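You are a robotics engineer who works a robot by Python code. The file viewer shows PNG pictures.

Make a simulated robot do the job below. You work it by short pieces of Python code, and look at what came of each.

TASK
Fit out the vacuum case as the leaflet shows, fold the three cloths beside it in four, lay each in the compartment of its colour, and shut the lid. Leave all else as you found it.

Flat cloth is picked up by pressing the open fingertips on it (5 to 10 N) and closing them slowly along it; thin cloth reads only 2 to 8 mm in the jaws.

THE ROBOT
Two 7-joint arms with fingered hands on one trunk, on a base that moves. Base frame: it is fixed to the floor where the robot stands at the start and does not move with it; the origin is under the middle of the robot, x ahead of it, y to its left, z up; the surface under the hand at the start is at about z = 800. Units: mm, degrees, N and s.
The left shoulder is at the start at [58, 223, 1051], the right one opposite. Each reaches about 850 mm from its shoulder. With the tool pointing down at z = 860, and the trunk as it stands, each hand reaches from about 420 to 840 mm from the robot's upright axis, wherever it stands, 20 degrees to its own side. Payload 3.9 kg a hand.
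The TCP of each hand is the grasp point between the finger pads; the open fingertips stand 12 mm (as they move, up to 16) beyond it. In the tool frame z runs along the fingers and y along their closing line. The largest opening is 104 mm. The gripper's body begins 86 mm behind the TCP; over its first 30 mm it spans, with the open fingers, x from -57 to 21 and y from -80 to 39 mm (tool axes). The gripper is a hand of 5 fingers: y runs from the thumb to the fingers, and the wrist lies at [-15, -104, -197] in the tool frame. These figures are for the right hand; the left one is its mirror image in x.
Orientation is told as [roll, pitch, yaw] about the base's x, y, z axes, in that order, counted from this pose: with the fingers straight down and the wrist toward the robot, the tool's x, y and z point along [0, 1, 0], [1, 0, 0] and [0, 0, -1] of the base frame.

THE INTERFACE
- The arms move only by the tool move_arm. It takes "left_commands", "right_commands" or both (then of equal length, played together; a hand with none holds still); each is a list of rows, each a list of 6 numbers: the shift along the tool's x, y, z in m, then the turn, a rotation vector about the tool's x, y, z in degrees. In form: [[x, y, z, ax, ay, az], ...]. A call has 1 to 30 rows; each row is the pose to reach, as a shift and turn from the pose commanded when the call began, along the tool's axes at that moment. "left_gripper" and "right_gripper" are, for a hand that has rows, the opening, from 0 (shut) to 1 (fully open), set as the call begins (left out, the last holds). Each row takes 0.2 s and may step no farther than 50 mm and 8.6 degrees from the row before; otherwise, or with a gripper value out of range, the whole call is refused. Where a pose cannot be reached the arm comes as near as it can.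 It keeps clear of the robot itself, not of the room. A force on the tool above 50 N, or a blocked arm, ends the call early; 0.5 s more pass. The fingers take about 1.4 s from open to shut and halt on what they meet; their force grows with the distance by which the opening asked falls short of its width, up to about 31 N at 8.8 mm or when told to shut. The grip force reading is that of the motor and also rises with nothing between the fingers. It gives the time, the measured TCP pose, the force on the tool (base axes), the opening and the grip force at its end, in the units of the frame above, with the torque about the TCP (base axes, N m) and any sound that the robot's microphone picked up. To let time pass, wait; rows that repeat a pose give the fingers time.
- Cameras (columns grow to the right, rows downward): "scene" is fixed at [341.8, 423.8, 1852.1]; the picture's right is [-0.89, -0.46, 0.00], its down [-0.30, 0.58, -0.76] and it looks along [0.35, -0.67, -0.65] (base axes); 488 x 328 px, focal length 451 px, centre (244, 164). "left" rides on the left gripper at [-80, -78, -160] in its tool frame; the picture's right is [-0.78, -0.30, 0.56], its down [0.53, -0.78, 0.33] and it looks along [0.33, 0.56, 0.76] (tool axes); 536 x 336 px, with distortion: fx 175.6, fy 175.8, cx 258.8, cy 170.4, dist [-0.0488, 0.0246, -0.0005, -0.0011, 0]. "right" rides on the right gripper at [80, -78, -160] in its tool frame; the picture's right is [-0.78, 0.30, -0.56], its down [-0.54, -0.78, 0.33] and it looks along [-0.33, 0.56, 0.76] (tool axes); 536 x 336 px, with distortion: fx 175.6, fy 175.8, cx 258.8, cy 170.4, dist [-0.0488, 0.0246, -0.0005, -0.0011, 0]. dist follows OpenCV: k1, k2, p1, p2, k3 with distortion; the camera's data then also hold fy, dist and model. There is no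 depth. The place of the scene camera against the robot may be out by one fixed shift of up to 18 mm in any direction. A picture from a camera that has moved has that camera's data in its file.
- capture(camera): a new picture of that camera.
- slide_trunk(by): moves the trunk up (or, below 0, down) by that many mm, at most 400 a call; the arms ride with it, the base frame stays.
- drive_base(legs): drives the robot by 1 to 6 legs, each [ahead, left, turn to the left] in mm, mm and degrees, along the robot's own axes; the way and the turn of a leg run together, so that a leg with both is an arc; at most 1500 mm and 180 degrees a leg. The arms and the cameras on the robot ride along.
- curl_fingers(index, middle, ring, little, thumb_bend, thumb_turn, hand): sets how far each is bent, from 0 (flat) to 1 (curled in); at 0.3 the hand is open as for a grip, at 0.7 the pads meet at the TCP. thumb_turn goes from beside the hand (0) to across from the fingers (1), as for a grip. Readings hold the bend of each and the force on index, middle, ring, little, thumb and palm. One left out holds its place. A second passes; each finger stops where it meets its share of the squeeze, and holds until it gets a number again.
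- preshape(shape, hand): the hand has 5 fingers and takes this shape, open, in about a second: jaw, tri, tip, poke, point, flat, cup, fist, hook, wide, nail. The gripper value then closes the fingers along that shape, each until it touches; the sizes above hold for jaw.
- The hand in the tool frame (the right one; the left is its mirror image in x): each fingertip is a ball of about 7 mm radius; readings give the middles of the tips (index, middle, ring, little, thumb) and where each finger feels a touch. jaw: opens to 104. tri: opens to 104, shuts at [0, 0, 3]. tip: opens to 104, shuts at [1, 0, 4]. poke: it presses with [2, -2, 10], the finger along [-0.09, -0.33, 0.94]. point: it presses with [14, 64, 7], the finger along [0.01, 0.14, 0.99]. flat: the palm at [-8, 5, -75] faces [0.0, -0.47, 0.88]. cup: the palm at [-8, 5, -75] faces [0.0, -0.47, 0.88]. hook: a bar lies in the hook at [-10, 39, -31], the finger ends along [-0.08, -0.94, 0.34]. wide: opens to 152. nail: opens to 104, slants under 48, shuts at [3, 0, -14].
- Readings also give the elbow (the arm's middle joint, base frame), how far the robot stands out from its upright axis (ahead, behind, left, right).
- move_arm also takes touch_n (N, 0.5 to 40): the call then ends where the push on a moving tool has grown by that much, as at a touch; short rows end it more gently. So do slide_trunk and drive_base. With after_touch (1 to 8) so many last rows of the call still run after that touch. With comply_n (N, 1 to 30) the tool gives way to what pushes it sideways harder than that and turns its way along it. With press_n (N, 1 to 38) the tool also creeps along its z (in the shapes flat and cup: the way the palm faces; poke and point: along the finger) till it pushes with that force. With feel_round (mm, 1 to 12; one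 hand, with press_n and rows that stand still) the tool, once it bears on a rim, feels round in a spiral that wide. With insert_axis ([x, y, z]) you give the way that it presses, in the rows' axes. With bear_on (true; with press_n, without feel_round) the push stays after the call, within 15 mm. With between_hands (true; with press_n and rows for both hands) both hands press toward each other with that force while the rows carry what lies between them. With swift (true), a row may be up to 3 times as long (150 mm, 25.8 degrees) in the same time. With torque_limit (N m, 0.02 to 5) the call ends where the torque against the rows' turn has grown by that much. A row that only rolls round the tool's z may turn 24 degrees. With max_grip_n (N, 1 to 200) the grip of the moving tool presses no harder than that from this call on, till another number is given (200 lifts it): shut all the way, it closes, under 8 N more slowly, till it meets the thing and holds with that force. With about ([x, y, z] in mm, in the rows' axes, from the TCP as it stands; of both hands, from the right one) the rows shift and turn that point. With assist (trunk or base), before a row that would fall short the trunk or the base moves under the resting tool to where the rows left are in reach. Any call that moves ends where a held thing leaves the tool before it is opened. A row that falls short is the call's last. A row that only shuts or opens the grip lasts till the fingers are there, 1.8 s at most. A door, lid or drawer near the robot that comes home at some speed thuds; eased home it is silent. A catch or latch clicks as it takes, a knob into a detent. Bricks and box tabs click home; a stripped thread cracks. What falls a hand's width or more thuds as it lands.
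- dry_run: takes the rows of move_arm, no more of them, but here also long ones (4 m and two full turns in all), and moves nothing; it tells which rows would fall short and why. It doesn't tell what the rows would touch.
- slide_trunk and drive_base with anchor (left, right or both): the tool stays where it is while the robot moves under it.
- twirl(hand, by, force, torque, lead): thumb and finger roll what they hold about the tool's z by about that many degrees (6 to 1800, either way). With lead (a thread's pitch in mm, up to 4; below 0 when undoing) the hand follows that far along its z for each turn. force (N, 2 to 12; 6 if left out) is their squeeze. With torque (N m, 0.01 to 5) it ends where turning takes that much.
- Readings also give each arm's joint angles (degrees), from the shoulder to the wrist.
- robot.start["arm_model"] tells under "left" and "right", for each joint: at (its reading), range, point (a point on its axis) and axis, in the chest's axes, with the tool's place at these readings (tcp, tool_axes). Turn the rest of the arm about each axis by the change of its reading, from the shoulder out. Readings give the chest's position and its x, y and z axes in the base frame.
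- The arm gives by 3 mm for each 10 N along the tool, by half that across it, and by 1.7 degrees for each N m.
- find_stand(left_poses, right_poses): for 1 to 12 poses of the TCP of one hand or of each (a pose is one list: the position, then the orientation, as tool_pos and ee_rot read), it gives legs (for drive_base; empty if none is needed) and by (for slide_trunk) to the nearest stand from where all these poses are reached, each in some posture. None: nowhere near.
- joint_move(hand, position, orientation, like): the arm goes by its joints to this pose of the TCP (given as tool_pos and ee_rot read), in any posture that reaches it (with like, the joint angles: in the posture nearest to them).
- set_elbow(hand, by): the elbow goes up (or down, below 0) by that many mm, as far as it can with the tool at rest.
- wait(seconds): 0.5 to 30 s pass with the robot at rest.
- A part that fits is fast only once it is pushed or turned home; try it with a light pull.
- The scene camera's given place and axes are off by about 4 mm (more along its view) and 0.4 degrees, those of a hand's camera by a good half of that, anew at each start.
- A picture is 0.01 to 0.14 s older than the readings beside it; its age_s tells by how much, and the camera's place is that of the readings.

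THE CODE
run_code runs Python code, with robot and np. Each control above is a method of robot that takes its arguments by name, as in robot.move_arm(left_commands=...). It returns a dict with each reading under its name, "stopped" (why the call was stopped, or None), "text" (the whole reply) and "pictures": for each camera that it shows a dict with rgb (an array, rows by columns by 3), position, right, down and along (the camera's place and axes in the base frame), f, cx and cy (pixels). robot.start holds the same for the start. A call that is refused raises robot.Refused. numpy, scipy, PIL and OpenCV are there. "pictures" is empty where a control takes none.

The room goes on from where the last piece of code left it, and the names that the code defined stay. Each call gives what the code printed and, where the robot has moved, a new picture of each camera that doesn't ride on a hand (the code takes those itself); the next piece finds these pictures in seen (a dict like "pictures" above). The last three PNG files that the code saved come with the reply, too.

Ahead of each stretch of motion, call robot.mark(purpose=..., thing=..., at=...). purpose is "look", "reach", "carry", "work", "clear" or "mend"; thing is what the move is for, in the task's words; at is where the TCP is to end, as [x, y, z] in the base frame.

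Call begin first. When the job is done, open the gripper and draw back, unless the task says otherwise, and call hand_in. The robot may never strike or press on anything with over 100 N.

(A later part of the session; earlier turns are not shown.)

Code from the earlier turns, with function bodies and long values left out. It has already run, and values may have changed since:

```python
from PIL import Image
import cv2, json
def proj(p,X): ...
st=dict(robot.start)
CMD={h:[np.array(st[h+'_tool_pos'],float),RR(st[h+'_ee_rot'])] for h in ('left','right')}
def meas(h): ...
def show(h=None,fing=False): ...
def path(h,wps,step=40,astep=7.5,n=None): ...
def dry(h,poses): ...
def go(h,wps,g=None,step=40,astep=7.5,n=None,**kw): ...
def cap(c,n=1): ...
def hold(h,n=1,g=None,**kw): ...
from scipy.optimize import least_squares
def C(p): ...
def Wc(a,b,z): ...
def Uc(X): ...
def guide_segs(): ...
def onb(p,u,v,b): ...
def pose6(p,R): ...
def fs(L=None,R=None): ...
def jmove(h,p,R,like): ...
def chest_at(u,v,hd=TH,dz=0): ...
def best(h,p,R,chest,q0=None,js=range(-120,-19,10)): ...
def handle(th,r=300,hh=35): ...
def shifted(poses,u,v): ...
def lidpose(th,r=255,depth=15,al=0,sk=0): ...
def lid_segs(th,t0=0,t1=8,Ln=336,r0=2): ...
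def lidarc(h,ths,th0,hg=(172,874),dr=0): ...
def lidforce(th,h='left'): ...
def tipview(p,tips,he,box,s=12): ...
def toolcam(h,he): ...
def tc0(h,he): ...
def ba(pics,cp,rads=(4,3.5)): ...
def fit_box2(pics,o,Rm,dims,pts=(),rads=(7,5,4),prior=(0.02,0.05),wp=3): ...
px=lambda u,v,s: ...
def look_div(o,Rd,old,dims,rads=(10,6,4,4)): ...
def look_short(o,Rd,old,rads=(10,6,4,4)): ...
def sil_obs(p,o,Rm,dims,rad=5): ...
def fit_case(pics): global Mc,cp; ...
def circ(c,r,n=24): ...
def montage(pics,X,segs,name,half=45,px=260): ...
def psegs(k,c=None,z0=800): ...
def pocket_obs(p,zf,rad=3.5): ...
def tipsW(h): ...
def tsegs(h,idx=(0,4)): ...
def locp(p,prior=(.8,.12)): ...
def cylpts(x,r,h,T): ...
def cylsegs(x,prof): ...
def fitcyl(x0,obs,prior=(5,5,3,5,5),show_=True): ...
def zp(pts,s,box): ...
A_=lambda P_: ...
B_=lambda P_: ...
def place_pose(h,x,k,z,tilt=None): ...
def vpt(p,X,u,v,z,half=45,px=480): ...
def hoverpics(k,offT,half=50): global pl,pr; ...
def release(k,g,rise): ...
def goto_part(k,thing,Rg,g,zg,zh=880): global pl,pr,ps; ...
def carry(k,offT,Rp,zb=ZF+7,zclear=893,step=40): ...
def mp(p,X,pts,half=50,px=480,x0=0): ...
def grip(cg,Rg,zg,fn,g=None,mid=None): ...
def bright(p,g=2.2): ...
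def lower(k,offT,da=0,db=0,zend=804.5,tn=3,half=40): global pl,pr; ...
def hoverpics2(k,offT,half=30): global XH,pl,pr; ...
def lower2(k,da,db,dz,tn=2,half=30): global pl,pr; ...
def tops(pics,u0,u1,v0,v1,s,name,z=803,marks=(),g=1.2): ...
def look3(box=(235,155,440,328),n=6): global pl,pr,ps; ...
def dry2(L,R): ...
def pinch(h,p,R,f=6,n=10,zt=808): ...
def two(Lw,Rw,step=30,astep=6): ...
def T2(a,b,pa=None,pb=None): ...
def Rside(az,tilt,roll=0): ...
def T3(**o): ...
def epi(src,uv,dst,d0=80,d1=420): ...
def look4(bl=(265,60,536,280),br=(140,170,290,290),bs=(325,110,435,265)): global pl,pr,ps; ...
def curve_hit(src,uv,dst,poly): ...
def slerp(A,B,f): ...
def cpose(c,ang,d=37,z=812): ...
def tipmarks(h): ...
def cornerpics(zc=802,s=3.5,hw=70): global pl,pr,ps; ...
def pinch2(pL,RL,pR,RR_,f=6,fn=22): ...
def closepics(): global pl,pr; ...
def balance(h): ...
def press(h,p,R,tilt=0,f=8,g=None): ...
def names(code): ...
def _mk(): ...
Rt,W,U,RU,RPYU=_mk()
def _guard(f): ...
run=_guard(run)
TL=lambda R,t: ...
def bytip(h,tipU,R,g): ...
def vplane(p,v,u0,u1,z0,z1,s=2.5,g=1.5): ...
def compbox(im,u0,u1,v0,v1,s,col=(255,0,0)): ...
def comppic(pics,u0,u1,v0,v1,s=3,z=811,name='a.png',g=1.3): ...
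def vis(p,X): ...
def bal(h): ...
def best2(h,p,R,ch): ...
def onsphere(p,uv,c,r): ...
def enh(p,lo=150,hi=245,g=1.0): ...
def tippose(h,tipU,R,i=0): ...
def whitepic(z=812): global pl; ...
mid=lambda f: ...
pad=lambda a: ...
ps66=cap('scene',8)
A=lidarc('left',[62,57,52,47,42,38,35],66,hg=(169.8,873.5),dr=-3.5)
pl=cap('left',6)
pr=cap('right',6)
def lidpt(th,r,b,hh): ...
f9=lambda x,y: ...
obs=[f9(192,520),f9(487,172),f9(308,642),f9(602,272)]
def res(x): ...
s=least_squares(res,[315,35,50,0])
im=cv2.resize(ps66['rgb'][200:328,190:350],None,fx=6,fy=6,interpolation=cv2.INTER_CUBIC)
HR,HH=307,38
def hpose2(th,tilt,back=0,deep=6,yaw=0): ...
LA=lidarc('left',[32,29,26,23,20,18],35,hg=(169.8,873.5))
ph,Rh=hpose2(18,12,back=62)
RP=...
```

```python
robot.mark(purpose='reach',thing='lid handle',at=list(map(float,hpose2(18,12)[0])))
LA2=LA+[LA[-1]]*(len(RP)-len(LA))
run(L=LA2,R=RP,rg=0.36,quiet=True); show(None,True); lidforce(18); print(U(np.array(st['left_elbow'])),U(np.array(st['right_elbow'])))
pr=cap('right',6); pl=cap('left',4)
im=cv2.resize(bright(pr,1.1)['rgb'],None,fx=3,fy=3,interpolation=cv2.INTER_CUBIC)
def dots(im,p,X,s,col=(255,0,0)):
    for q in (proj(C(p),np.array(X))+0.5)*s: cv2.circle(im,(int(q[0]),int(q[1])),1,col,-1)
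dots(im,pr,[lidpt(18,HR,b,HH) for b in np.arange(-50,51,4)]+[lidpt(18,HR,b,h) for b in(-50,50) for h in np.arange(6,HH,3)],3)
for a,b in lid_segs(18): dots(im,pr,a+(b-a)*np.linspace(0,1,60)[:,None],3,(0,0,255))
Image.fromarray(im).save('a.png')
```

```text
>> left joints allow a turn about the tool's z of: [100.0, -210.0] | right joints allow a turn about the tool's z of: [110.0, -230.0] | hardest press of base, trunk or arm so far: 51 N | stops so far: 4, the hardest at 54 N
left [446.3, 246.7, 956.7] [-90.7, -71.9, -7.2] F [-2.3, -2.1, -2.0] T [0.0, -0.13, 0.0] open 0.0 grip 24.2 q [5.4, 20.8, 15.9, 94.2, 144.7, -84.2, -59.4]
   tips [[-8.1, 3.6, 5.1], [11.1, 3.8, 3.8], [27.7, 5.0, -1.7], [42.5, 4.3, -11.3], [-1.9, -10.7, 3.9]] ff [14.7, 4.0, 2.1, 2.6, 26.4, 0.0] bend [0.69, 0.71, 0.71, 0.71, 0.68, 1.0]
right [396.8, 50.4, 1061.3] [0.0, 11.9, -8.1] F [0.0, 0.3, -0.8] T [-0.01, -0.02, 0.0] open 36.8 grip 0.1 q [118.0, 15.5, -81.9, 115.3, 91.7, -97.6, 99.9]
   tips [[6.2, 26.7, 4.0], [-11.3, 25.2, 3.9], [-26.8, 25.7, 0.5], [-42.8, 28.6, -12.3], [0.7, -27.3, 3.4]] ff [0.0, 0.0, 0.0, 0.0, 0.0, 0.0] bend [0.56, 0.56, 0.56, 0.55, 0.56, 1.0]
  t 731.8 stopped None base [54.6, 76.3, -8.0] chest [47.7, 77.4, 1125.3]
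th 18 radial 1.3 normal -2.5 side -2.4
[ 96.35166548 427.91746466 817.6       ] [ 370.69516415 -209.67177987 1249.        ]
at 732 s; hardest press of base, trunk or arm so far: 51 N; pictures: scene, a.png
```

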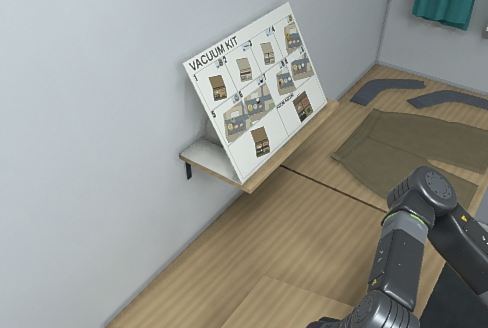

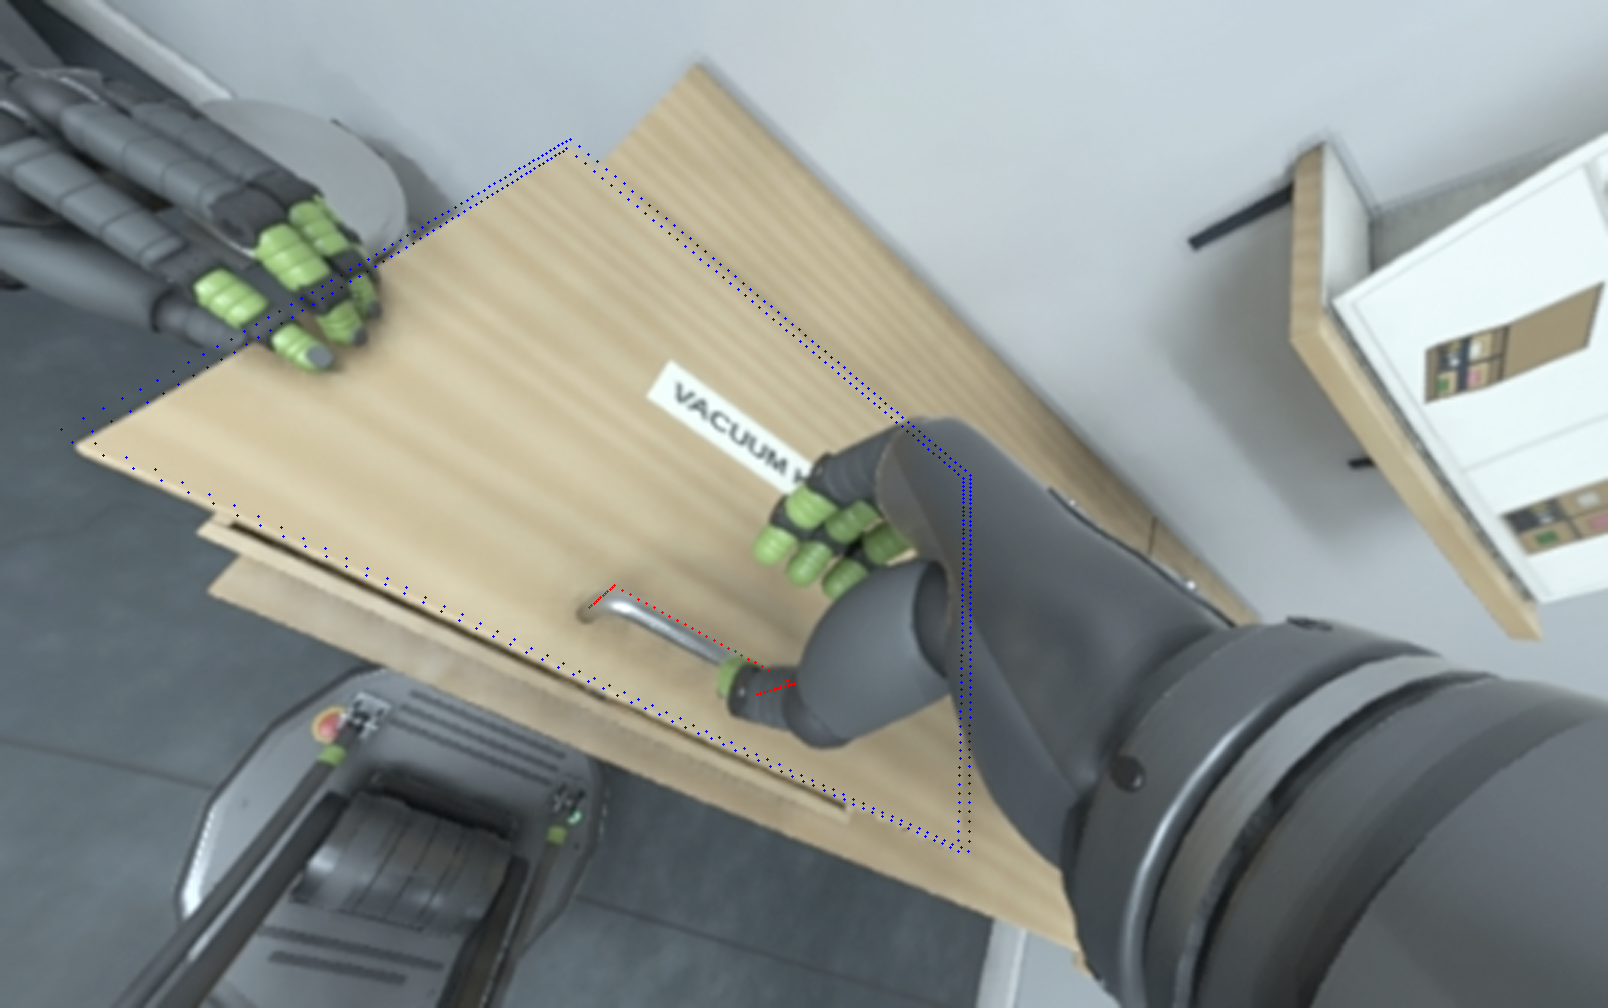

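```python
f3=lambda x,y:((x+.5)/3-.5,(y+.5)/3-.5)
f6=lambda x,y:(190+(x+.5)/6-.5,200+(y+.5)/6-.5)
def dline(p,A,B,uv):
    Q=proj(C(p),A+(B-A)*np.linspace(0,1,80)[:,None]); i=np.argmin(np.linalg.norm(Q[:-1]-uv,axis=1)); d=Q[i+1]-Q[i]; d/=np.linalg.norm(d); e=np.array(uv)-Q[i]; return d[0]*e[1]-d[1]*e[0]
def res(x):
    r,hh,L,t1,t2,Ln=x; o=[]
    o+=list((proj(C(ps66),np.array([lidpt(t1,r,L,hh),lidpt(t1,r,-L,hh)]))-np.array(obs[:2])).ravel())
    o+=list((proj(C(ps66),np.array([lidpt(t1,Ln,-223,3)]))[0]-f6(803,103)))
    o+=[dline(ps66,lidpt(t1,Ln,223,3),lidpt(t1,Ln,-223,3),f6(290,752))]
    o+=list(proj(C(pr),np.array([lidpt(t2,Ln,223,6)]))[0]-f3(75,446))
    o+=list(proj(C(pr),np.array([lidpt(t2,r,L,6)]))[0]-f3(584,612))
    o+=[dline(pr,lidpt(t2,r,60,hh),lidpt(t2,r,-60,hh),f3(*q)) for q in((630,609),(710,655))]
    return np.array(o)
s=least_squares(res,[307,38,50,65,17,336]); print(s.x.round(1),s.fun.round(1)); print(U(lidpt(s.x[4],s.x[0],0,s.x[1])),U(lidpt(18,HR,0,HH)))
```

```text
[306.7  33.5  49.5  65.8  16.5 335.7] [ 0.6 -0.2  0.6 -0.8  0.8 -1.6 -0.1  0.5  0.   0.3 -0.1 -0.2  0.7]
[368.90872638  98.56826289 993.06059286] [ 373.31660053   98.58906698 1005.00836489]
at 732 s; hardest press of base, trunk or arm so far: 51 N; pictures: none, as the robot has not moved
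```

```python
HR,HH=306.7,33.5
pH,RH=hpose2(16.5,12,deep=4)
robot.mark(purpose='reach',thing='lid handle',at=list(map(float,pH)))
go('right',[(pH-RH[:,2]*30,RH,20),(pH,RH,10)],touch_n=4,quiet=True); assert st['stopped'] is None
hold('right',5,g=0,max_grip_n=20,quiet=True); show(None,True)
pr=cap('right',4)
Image.fromarray(cv2.resize(bright(pr,1.2)['rgb'][130:280,170:340],None,fx=5,fy=5,interpolation=cv2.INTER_CUBIC)).save('a.png')
```

```text
>> right joints allow a turn about the tool's z of: [110.0, -250.0] | hardest press of base, trunk or arm so far: 51 N | stops so far: 4, the hardest at 54 N
  >> right joints allow a turn about the tool's z of: [110.0, -250.0] | hardest press of base, trunk or arm so far: 51 N | stops so far: 4, the hardest at 54 N
left [446.7, 247.7, 958.8] [-90.7, -72.3, -7.2] F [-3.0, -3.0, 2.0] T [0.02, -0.28, -0.05] open 0.0 grip 24.2 q [5.4, 20.8, 16.0, 94.4, 144.8, -84.2, -59.5]
   tips [[-8.9, 4.6, 5.6], [10.0, 3.6, 2.5], [26.7, 5.0, -1.6], [43.5, 2.5, -10.9], [0.4, -11.5, 2.1]] ff [10.7, 5.0, 1.9, 6.5, 23.6, 0.0] bend [0.69, 0.71, 0.71, 0.71, 0.68, 1.0]
right [378.8, 51.2, 990.0] [0.1, 11.9, -7.8] F [1.7, 2.3, 0.4] T [0.01, -0.01, 0.25] open 0.2 grip 19.6 q [112.5, 14.7, -88.5, 123.2, 83.8, -93.3, 107.9]
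   tips [[2.3, 2.9, 2.8], [-9.4, 2.3, 0.2], [-26.4, 2.2, -0.4], [-43.9, 9.2, -11.8], [-1.1, -5.7, 1.9]] ff [1.7, 0.0, 2.1, 5.0, 0.0, 0.0] bend [0.71, 0.72, 0.71, 0.7, 0.7, 1.0]
  t 737.9 stopped None base [54.6, 76.4, -8.0] chest [47.5, 78.1, 1125.2]
at 738 s; hardest press of base, trunk or arm so far: 51 N; pictures: scene, a.png
```

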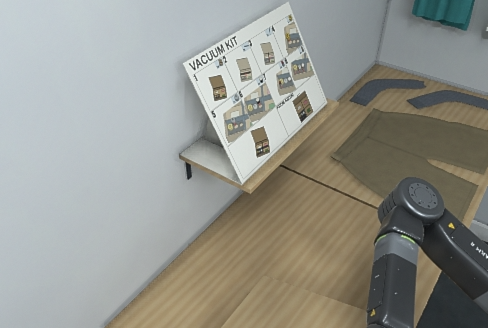

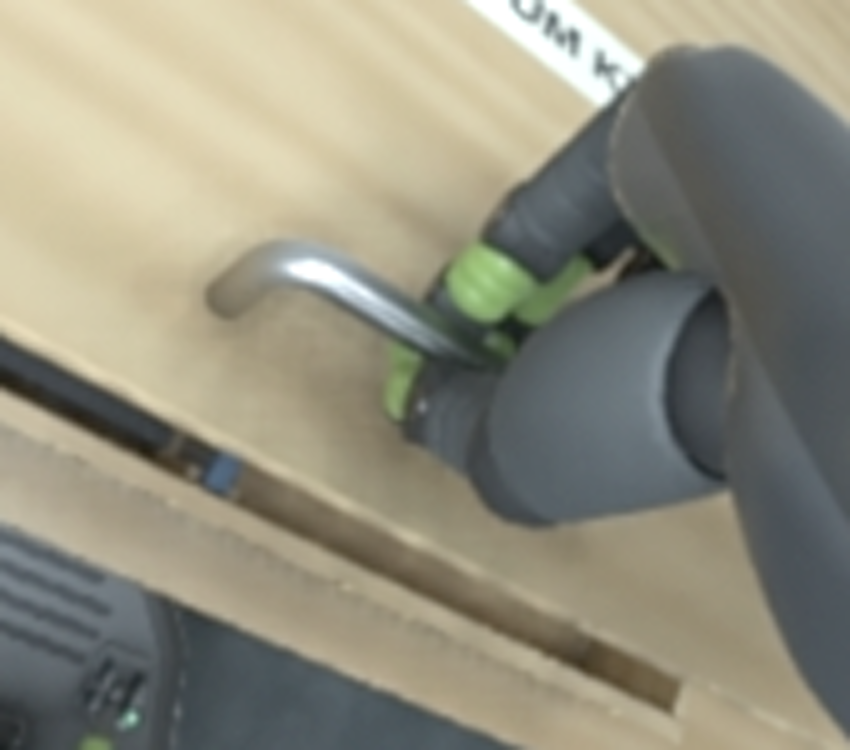

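```python
import inspect
show('left',True); show('right',True)
print(CMD)
```

```text
left [446.7, 247.7, 958.8] [-90.7, -72.3, -7.2] F [-3.0, -3.0, 2.0] T [0.02, -0.28, -0.05] open 0.0 grip 24.2 q [5.4, 20.8, 16.0, 94.4, 144.8, -84.2, -59.5]
   tips [[-8.9, 4.6, 5.6], [10.0, 3.6, 2.5], [26.7, 5.0, -1.6], [43.5, 2.5, -10.9], [0.4, -11.5, 2.1]] ff [10.7, 5.0, 1.9, 6.5, 23.6, 0.0] bend [0.69, 0.71, 0.71, 0.71, 0.68, 1.0]
  t 737.9 stopped None base [54.6, 76.4, -8.0] chest [47.5, 78.1, 1125.2]
right [378.8, 51.2, 990.0] [0.1, 11.9, -7.8] F [1.7, 2.3, 0.4] T [0.01, -0.01, 0.25] open 0.2 grip 19.6 q [112.5, 14.7, -88.5, 123.2, 83.8, -93.3, 107.9]
   tips [[2.3, 2.9, 2.8], [-9.4, 2.3, 0.2], [-26.4, 2.2, -0.4], [-43.9, 9.2, -11.8], [-1.1, -5.7, 1.9]] ff [1.7, 0.0, 2.1, 5.0, 0.0, 0.0] bend [0.71, 0.72, 0.71, 0.7, 0.7, 1.0]
  t 737.9 stopped None base [54.6, 76.4, -8.0] chest [47.5, 78.1, 1125.2]
{'left': [array([448.73712355, 245.26522839, 956.79297901]), array([[ 0.94196287,  0.30606229, -0.1379559 ],
       [-0.13120385, -0.04263072, -0.99043837],
       [-0.30901699,  0.95105652,  0.        ]])], 'right': [array([379.42164696,  51.98354482, 989.31537694]), array([[ 0.14262893,  0.96814725, -0.20578605],
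       [ 0.98977623, -0.13951215,  0.02965422],
       [ 0.        , -0.20791169, -0.9781476 ]])]}
at 738 s; hardest press of base, trunk or arm so far: 51 N; pictures: none, as the robot has not moved
```

```python
p,Rl=CMD['left']
tgt=p-Rl[:,2]*60
print(U(p),U(tgt))
robot.mark(purpose='clear',thing='lid',at=[float(x) for x in tgt])
hold('left',2,g=0.3)
show('left',True); show('right',True)
if not st['stopped']:
    go('left',[(tgt,Rl,20)],touch_n=12)
show('left',True); show('right',True)
lidforce(16.5,'right')
from PIL import Image
a=cap('right'); b=cap('left'); s=cap('scene')
Image.fromarray(a['rgb']).resize((1072,672)).save('r.png'); Image.fromarray(b['rgb']).resize((1072,672)).save('l.png'); Image.fromarray(s['rgb']).resize((976,656)).save('s.png')
```

```text
[409.16742081 306.76059078 956.79297901] [408.88423865 366.75992251 956.79297901]
left [447.7, 243.7, 959.1] [-90.6, -71.8, -7.3] F [0.2, 0.1, -0.1] T [-0.02, -0.02, -0.04] open 32.1 grip 0.2 q [5.4, 20.6, 15.7, 94.8, 144.4, -83.6, -59.2]
  t 741.6 stopped None base [54.6, 76.4, -8.0] chest [47.8, 79.3, 1124.4]
  >> left joints allow a turn about the tool's z of: [110.0, -210.0] | hardest press of base, trunk or arm so far: 51 N | stops so far: 4, the hardest at 54 N
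left [447.7, 243.7, 959.1] [-90.6, -71.8, -7.3] F [0.2, 0.1, -0.1] T [-0.02, -0.02, -0.04] open 32.1 grip 0.2 q [5.4, 20.6, 15.7, 94.8, 144.4, -83.6, -59.2]
   tips [[-6.3, 23.4, 3.8], [11.3, 21.5, 4.4], [27.5, 22.8, -0.7], [42.0, 25.8, -11.8], [0.3, -23.0, 2.8]] ff [0.0, 0.0, 0.0, 0.1, 0.0, 0.0] bend [0.58, 0.58, 0.58, 0.58, 0.58, 1.0]
  t 741.6 stopped None base [54.6, 76.4, -8.0] chest [47.8, 79.3, 1124.4]
right [379.3, 52.2, 989.4] [0.1, 11.9, -7.5] F [-0.1, 2.1, 0.5] T [0.0, -0.04, 0.35] open 0.2 grip 19.9 q [112.5, 14.8, -88.5, 123.3, 83.8, -93.2, 107.6]
   tips [[2.3, 2.9, 2.8], [-9.4, 2.3, 0.2], [-27.7, 2.7, 0.3], [-45.8, 7.3, -11.4], [-2.2, -6.9, 1.7]] ff [1.2, 0.0, 0.9, 8.6, 22.4, 0.0] bend [0.71, 0.72, 0.71, 0.69, 0.7, 1.0]
  t 741.6 stopped None base [54.6, 76.4, -8.0] chest [47.8, 79.3, 1124.4]
left [455.8, 303.9, 957.5] [-90.8, -71.9, -7.2] F [0.5, 0.5, 0.0] T [0.01, -0.01, 0.01] open 32.1 grip 0.0 q [7.4, 25.2, 20.3, 86.9, 148.2, -90.5, -57.4]
  t 744.5 stopped None base [54.6, 76.4, -8.0] chest [47.9, 79.6, 1124.4]
  >> left joints allow a turn about the tool's z of: [50.0, -210.0] | hardest press of base, trunk or arm so far: 51 N | stops so far: 4, the hardest at 54 N
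left [455.8, 303.9, 957.5] [-90.8, -71.9, -7.2] F [0.5, 0.5, 0.0] T [0.01, -0.01, 0.01] open 32.1 grip 0.0 q [7.4, 25.2, 20.3, 86.9, 148.2, -90.5, -57.4]
   tips [[-6.3, 23.4, 3.8], [11.3, 21.5, 4.4], [27.5, 22.8, -0.7], [42.0, 25.8, -11.8], [0.3, -23.0, 2.8]] ff [0.0, 0.0, 0.1, 0.1, 0.0, 0.0] bend [0.58, 0.58, 0.58, 0.58, 0.58, 1.0]
  t 744.5 stopped None base [54.6, 76.4, -8.0] chest [47.9, 79.6, 1124.4]
right [379.4, 52.2, 989.3] [0.0, 11.9, -7.5] F [1.1, 2.5, 1.0] T [0.0, 0.06, 0.5] open 0.2 grip 19.6 q [112.5, 14.8, -88.5, 123.3, 83.8, -93.2, 107.6]
   tips [[2.3, 2.9, 2.8], [-9.4, 2.3, 0.2], [-27.7, 2.7, 0.3], [-45.8, 7.3, -11.4], [-3.3, -5.7, 3.2]] ff [1.0, 0.0, 0.8, 11.4, 24.0, 0.1] bend [0.71, 0.72, 0.71, 0.69, 0.7, 1.0]
  t 744.5 stopped None base [54.6, 76.4, -8.0] chest [47.9, 79.6, 1124.4]
th 16.5 radial -0.4 normal 1.2 side 2.6
at 745 s; hardest press of base, trunk or arm so far: 51 N; pictures: scene, r.png, l.png, s.png
```

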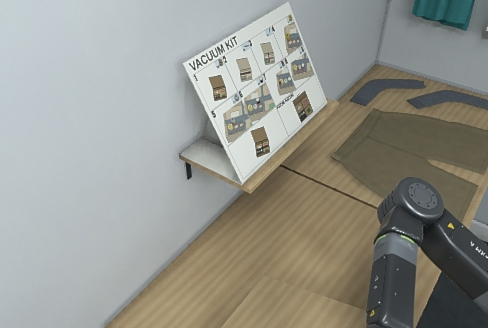

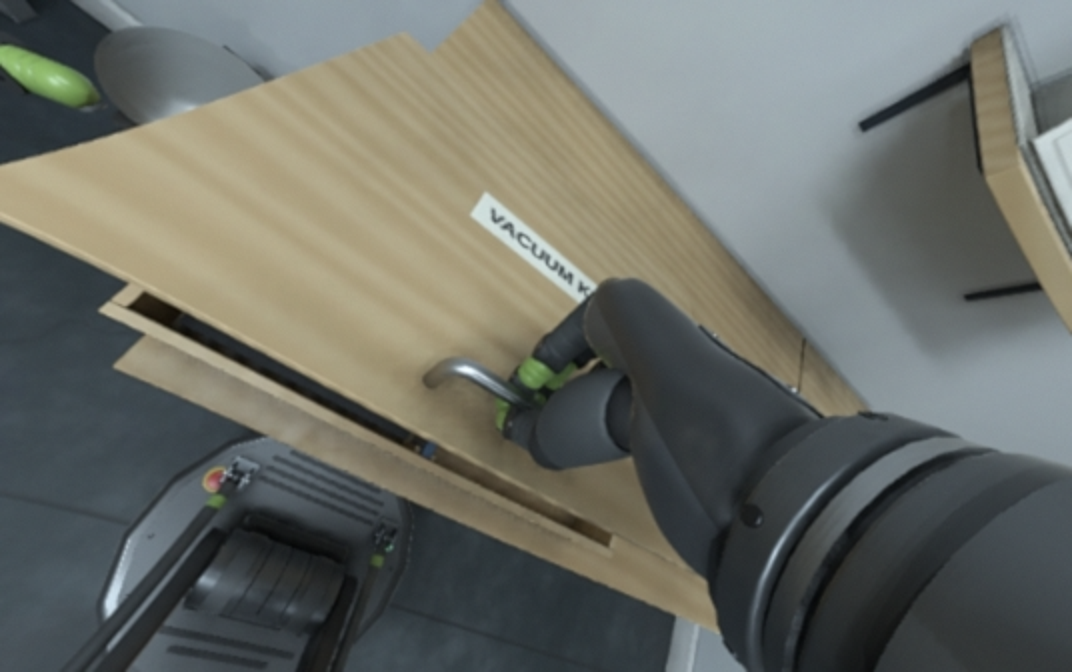

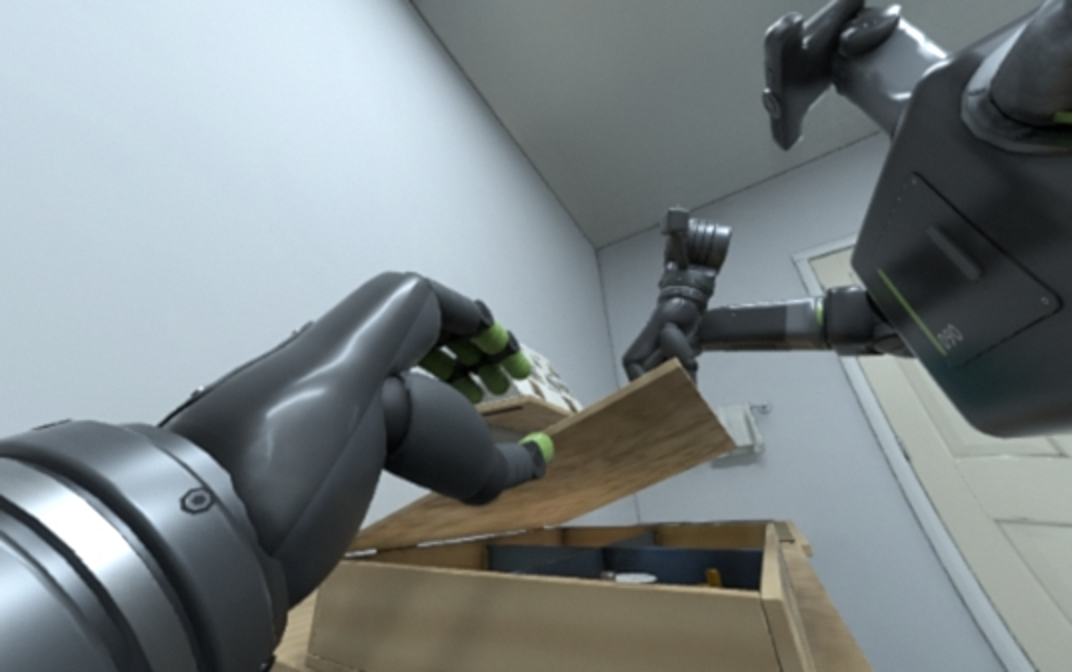

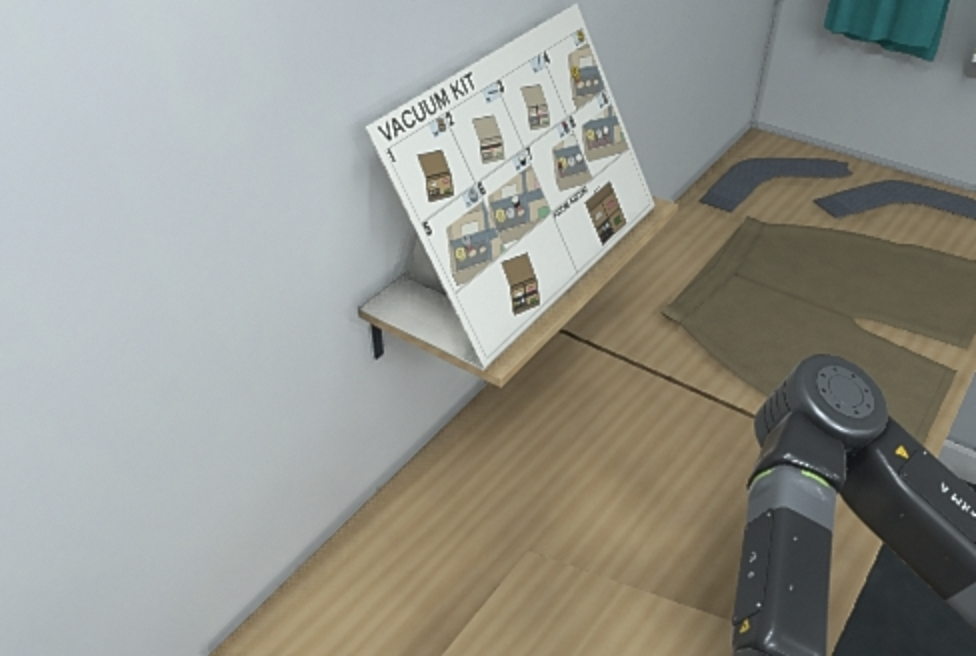

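```python
ths=[14.5,12,9.5,7,5,3.5]
ps=[hpose2(t,6+6*t/16.5,deep=4) for t in ths]
end=hpose2(0,6,deep=4)
print(dry('right',ps+[end]))
robot.mark(purpose='work',thing='lid',at=[float(x) for x in end[0]])
run(R=ps,touch_n=14)
show('right',True); lidforce(3.5,'right')
a=cap('right'); b=cap('left')
Image.fromarray(a['rgb']).resize((1072,672)).save('r.png'); Image.fromarray(b['rgb']).resize((1072,672)).save('l.png')
```

```text
every row is in reach
right fingertips at the last pose, as now bent (base frame): [[361.0, 57.0, 902.0], [358.0, 45.0, 904.0], [356.0, 27.0, 904.0], [359.0, 9.0, 915.0], [351.0, 53.0, 903.0]]
right [359.6, 55.0, 922.6] [-0.1, 7.0, -7.7] F [-2.5, 0.0, -0.2] T [0.06, -0.03, 0.35] open 0.2 grip 20.2 q [107.2, 10.6, -97.3, 130.8, 70.0, -93.2, 120.2]
  t 747.9 stopped None base [54.6, 76.4, -8.0] chest [45.7, 79.1, 1126.2]
  >> right joints allow a turn about the tool's z of: [90.0, -270.0] | hardest press of base, trunk or arm so far: 51 N | stops so far: 4, the hardest at 54 N
right [359.6, 55.0, 922.6] [-0.1, 7.0, -7.7] F [-2.5, 0.0, -0.2] T [0.06, -0.03, 0.35] open 0.2 grip 20.2 q [107.2, 10.6, -97.3, 130.8, 70.0, -93.2, 120.2]
   tips [[6.3, 2.0, 3.8], [-9.9, 3.4, 1.8], [-27.7, 0.3, 0.0], [-42.5, 7.5, -12.3], [-2.3, -5.2, 1.5]] ff [2.7, 0.0, 0.8, 9.4, 23.0, 0.1] bend [0.71, 0.72, 0.72, 0.7, 0.7, 1.0]
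  t 747.9 stopped None base [54.6, 76.4, -8.0] chest [45.7, 79.1, 1126.2]
th 3.5 radial 2.5 normal -0.4 side -0.3
at 748 s; hardest press of base, trunk or arm so far: 51 N; pictures: scene, r.png, l.png
```

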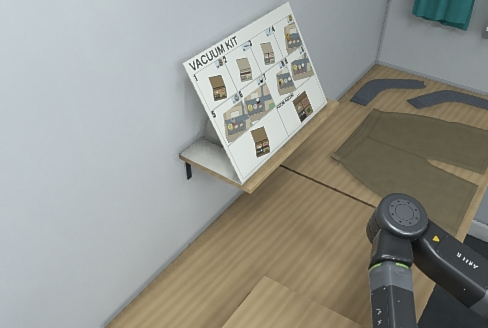

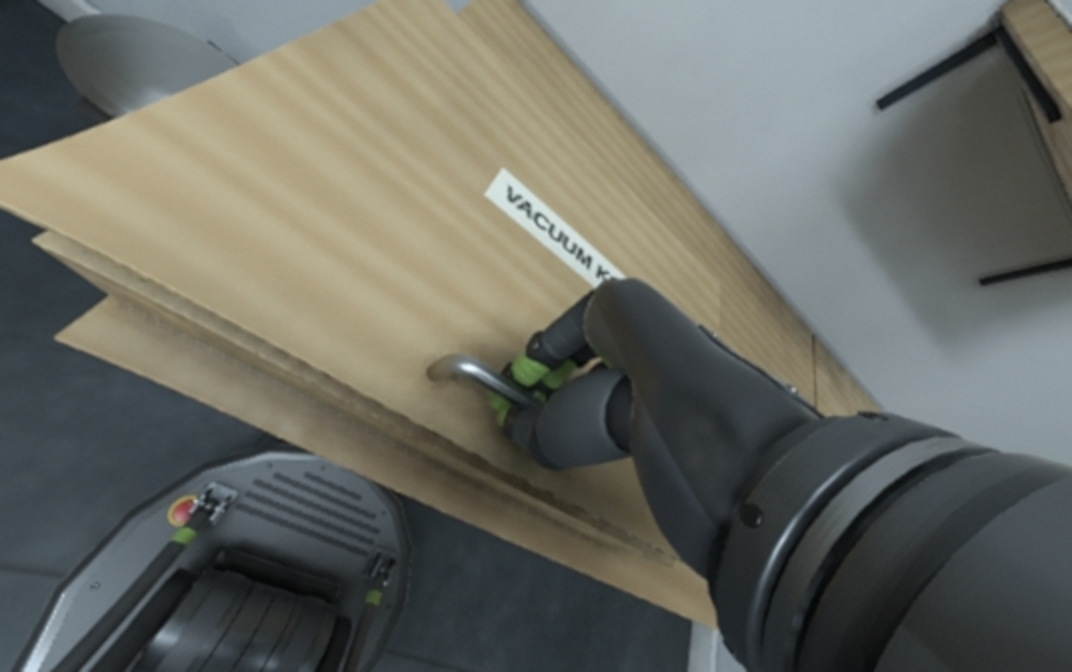

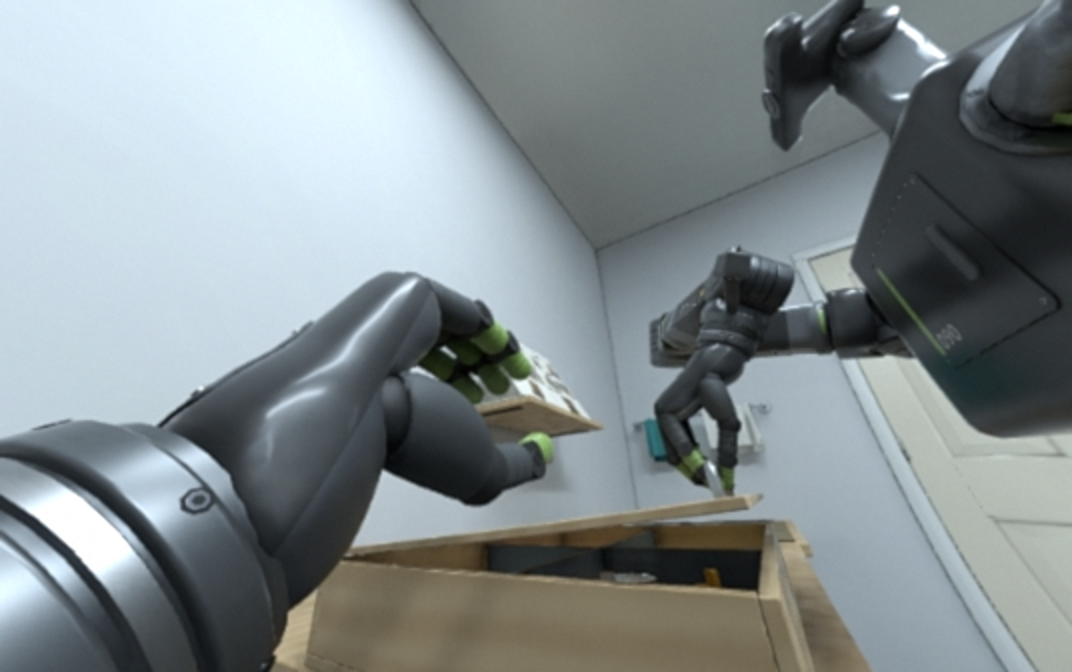

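```python
ths=[2.6,1.8,1.1,0.5,0,-0.4,-0.8]
ps=[hpose2(t,6+6*max(t,0)/16.5,deep=4) for t in ths]
run(R=ps,touch_n=5)
show('right',True); lidforce(0,'right')
print(U(meas('right')[0]), U(end[0]))
a=cap('right'); b=cap('left',3)
Image.fromarray(a['rgb']).resize((1072,672)).save('r.png'); Image.fromarray(b['rgb']).resize((1072,672)).save('l.png')
Image.fromarray(b['rgb'][230:336,150:430]).resize((1400,530),Image.BICUBIC).save('z.png')
```

```text
right [355.9, 55.0, 900.5] [-0.1, 5.8, -7.7] F [-5.9, 1.4, 0.7] T [0.01, -0.09, 0.24] open 0.2 grip 19.8 q [105.6, 9.1, -101.3, 131.7, 65.5, -92.7, 123.6]
  t 749.6 stopped None base [54.6, 76.4, -8.0] chest [46.8, 78.2, 1127.0]
  >> right joints allow a turn about the tool's z of: [60.0, -270.0] | hardest press of base, trunk or arm so far: 51 N | stops so far: 4, the hardest at 54 N
right [355.9, 55.0, 900.5] [-0.1, 5.8, -7.7] F [-5.9, 1.4, 0.7] T [0.01, -0.09, 0.24] open 0.2 grip 19.8 q [105.6, 9.1, -101.3, 131.7, 65.5, -92.7, 123.6]
   tips [[7.2, 2.6, 4.1], [-9.9, 3.4, 1.8], [-27.7, 0.3, 0.0], [-43.1, 7.8, -12.4], [-1.9, -3.7, 1.3]] ff [2.0, 0.0, 0.6, 6.3, 21.7, 0.0] bend [0.71, 0.72, 0.72, 0.7, 0.7, 1.0]
  t 749.6 stopped None base [54.6, 76.4, -8.0] chest [46.8, 78.2, 1127.0]
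th 0 radial 6.0 normal 0.7 side 0.6
[344.41676923 105.19933021 900.5       ] [346.39744827 105.46406653 903.52191242]
at 750 s; hardest press of base, trunk or arm so far: 51 N; pictures: scene, r.png, l.png, z.png
```

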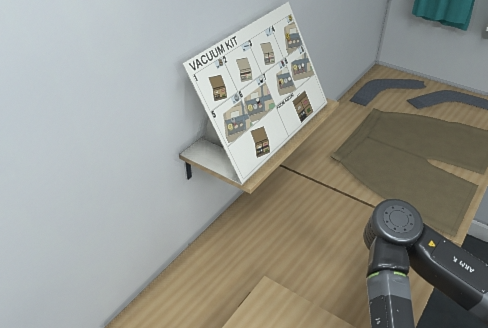

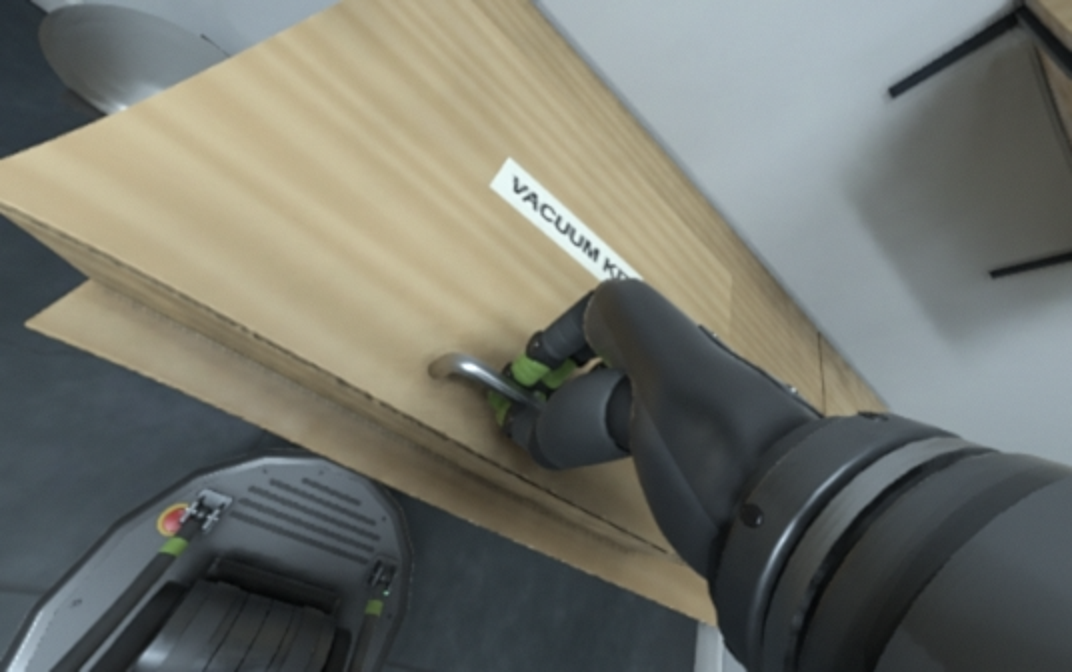

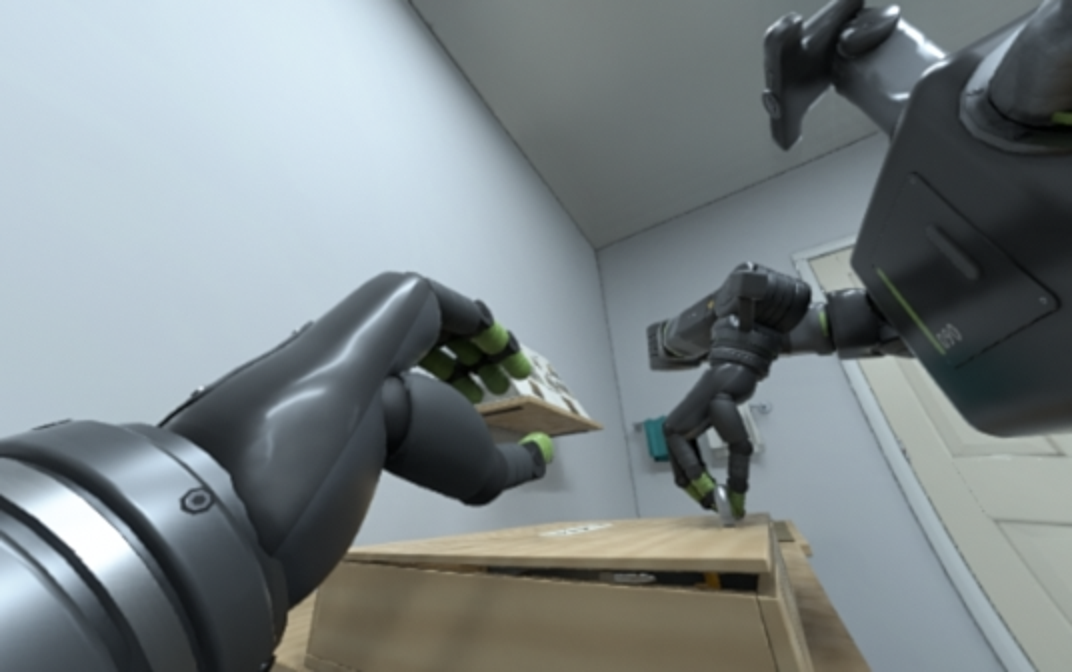

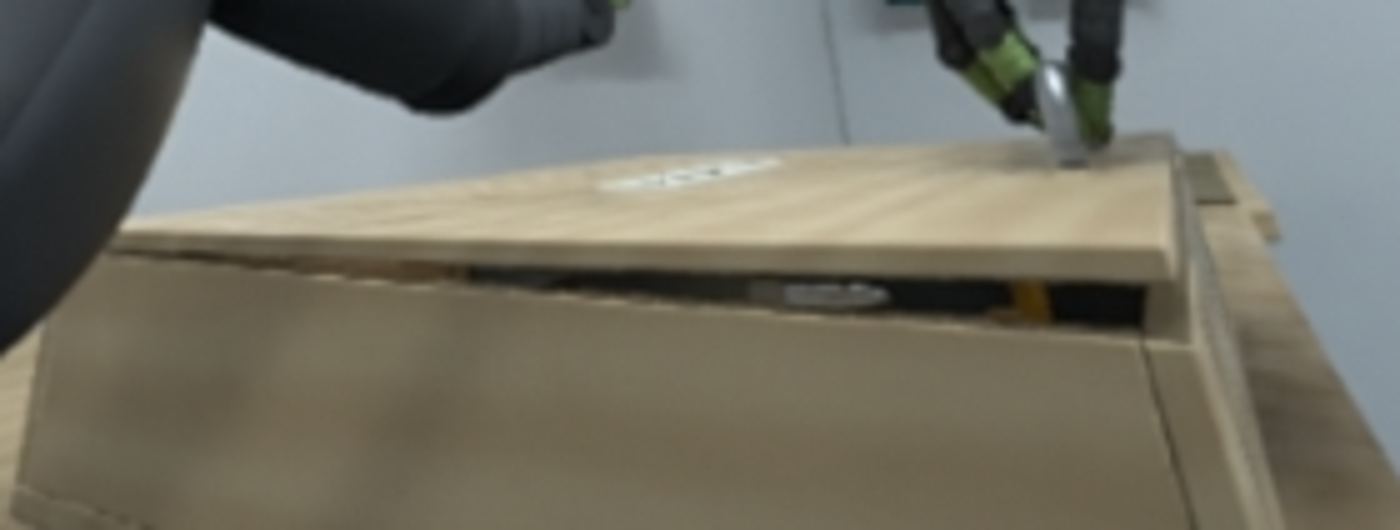

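```python
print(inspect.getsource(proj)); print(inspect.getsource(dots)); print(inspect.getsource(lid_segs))
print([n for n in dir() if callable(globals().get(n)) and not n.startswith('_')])
b=cap('left',6)
Image.fromarray(b['rgb'][245:315,340:410]).resize((1050,1050),Image.BICUBIC).save('z.png')
for nm,p in [('rim FL',W(316,322,873)),('rim BL',W(652,322,873)),('rim FR',W(316,-124,873))]:
    print(nm,proj(b,p))
for th in [0,1,2,3]:
    print(th,[np.round(proj(b,lidpt(th,337.5,223,h)),1) for h in (0,8)], U(lidpt(th,337.5,223,0)))
```

```text
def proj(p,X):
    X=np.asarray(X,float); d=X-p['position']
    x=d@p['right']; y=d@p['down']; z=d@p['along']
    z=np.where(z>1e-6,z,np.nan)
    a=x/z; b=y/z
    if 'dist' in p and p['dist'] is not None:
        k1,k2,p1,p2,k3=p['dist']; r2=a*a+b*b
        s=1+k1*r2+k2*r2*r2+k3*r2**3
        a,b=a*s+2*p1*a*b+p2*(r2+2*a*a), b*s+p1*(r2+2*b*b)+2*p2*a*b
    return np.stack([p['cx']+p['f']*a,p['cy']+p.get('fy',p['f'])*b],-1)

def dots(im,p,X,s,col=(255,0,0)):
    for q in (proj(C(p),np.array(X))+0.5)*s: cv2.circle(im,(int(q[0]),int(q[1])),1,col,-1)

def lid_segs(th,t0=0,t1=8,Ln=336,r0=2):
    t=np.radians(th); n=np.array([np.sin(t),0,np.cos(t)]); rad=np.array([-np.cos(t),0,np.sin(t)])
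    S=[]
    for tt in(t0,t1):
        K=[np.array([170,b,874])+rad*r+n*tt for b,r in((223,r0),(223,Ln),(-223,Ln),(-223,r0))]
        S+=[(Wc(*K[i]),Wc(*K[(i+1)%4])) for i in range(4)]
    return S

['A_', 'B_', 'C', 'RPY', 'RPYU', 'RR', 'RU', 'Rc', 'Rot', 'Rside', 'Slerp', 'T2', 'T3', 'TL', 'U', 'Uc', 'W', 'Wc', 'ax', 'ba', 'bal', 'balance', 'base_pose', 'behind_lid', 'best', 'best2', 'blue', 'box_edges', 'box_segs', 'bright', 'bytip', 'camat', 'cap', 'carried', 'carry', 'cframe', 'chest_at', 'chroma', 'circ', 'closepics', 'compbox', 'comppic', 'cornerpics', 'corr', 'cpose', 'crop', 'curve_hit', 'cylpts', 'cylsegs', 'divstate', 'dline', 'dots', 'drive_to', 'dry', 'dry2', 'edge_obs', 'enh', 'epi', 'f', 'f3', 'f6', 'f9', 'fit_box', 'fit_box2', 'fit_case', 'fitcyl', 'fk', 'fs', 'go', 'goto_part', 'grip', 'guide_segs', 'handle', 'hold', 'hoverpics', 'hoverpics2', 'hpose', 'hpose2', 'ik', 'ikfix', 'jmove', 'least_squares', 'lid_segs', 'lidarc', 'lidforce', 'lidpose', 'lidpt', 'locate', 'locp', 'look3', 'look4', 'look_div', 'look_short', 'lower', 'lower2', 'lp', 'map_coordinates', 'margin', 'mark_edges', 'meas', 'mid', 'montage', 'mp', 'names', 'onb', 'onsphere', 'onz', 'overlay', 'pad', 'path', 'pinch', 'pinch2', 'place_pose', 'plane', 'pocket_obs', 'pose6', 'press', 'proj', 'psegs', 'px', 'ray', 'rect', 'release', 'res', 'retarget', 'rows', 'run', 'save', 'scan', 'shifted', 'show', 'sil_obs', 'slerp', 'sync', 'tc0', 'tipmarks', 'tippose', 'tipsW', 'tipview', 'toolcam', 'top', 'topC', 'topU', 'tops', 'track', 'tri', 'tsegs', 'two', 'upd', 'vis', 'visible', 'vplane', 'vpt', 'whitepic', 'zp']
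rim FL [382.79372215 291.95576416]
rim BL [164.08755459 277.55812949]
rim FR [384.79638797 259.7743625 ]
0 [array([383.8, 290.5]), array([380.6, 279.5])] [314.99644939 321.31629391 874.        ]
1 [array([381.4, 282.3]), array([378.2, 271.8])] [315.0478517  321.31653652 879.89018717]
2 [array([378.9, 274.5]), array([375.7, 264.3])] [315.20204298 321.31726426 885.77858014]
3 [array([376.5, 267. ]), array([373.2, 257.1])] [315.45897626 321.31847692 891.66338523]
at 750 s; hardest press of base, trunk or arm so far: 51 N; pictures: z.png
```

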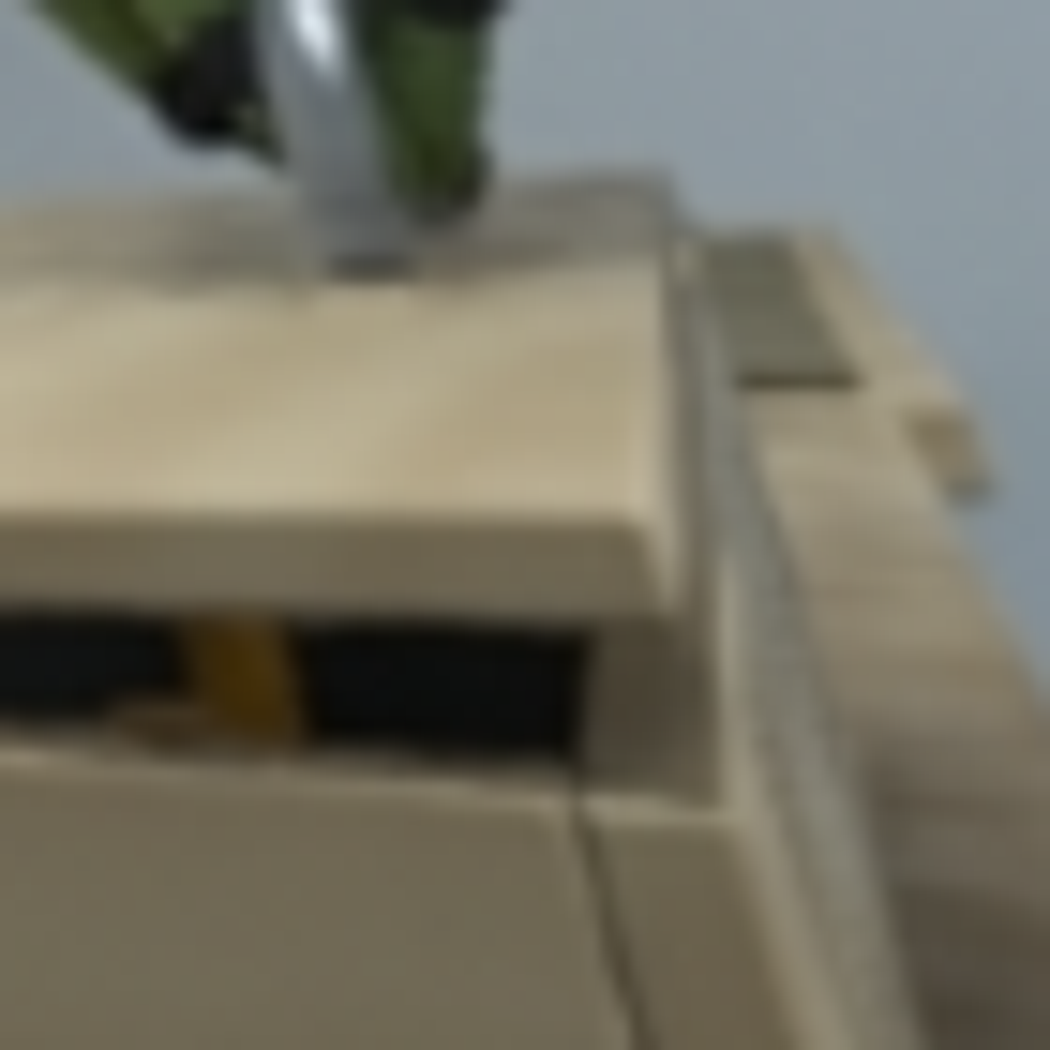

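```python
p0,R0=CMD['right']
du=W(1,0,0)-W(0,0,0)
ps=[(p0-du*min(3,1.0*i)+np.array([0,0,-2.0*i]),R0) for i in range(1,9)]
robot.mark(purpose='work',thing='lid',at=[float(x) for x in ps[4][0]])
run(R=ps,touch_n=5)
show('right',True); lidforce(0,'right')
print(U(meas('right')[0]))
a=cap('right'); b=cap('left',6)
Image.fromarray(a['rgb']).resize((1072,672)).save('r.png')
Image.fromarray(b['rgb'][245:315,340:410]).resize((1050,1050),Image.BICUBIC).save('z2.png')
Image.fromarray(b['rgb'][230:336,150:430]).resize((1400,530),Image.BICUBIC).save('z.png')
```

```text
right [354.5, 55.1, 891.2] [0.4, 5.5, -7.7] F [-2.1, 1.2, -0.1] T [0.07, -0.07, 0.07] open 0.2 grip 19.9 q [104.4, 8.6, -102.6, 132.0, 63.2, -92.7, 124.9]
  t 751.7 stopped stopped in row 8 (right hand): the force on the tool changed by as much as was asked; the commanded pose now lies on the row's line, as far along as the tool got base [54.6, 76.4, -8.0] chest [47.3, 78.4, 1127.0]
  >> right joints allow a turn about the tool's z of: [60.0, -80.0] | hardest press of base, trunk or arm so far: 51 N | stops so far: 4, the hardest at 54 N | stopped in row 8 (right hand): the force on the tool changed by as much as was asked; the commanded pose now lies on the row's line, as far along as the tool got
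right [354.5, 55.1, 891.2] [0.4, 5.5, -7.7] F [-2.1, 1.2, -0.1] T [0.07, -0.07, 0.07] open 0.2 grip 19.9 q [104.4, 8.6, -102.6, 132.0, 63.2, -92.7, 124.9]
   tips [[3.4, 2.2, 2.3], [-10.4, 3.5, 2.1], [-27.5, -2.9, -0.8], [-43.1, 7.8, -12.4], [-2.8, -2.7, 0.0]] ff [0.3, 0.0, 0.4, 2.4, 0.5, 0.0] bend [0.71, 0.71, 0.73, 0.7, 0.7, 1.0]
  t 751.7 stopped stopped in row 8 (right hand): the force on the tool changed by as much as was asked; the commanded pose now lies on the row's line, as far along as the tool got base [54.6, 76.4, -8.0] chest [47.3, 78.4, 1127.0]
th 0 radial 2.2 normal -0.1 side 0.9
[343.01681961 105.09862732 891.2       ]
at 752 s; hardest press of base, trunk or arm so far: 51 N; pictures: scene, r.png, z2.png, z.png
```

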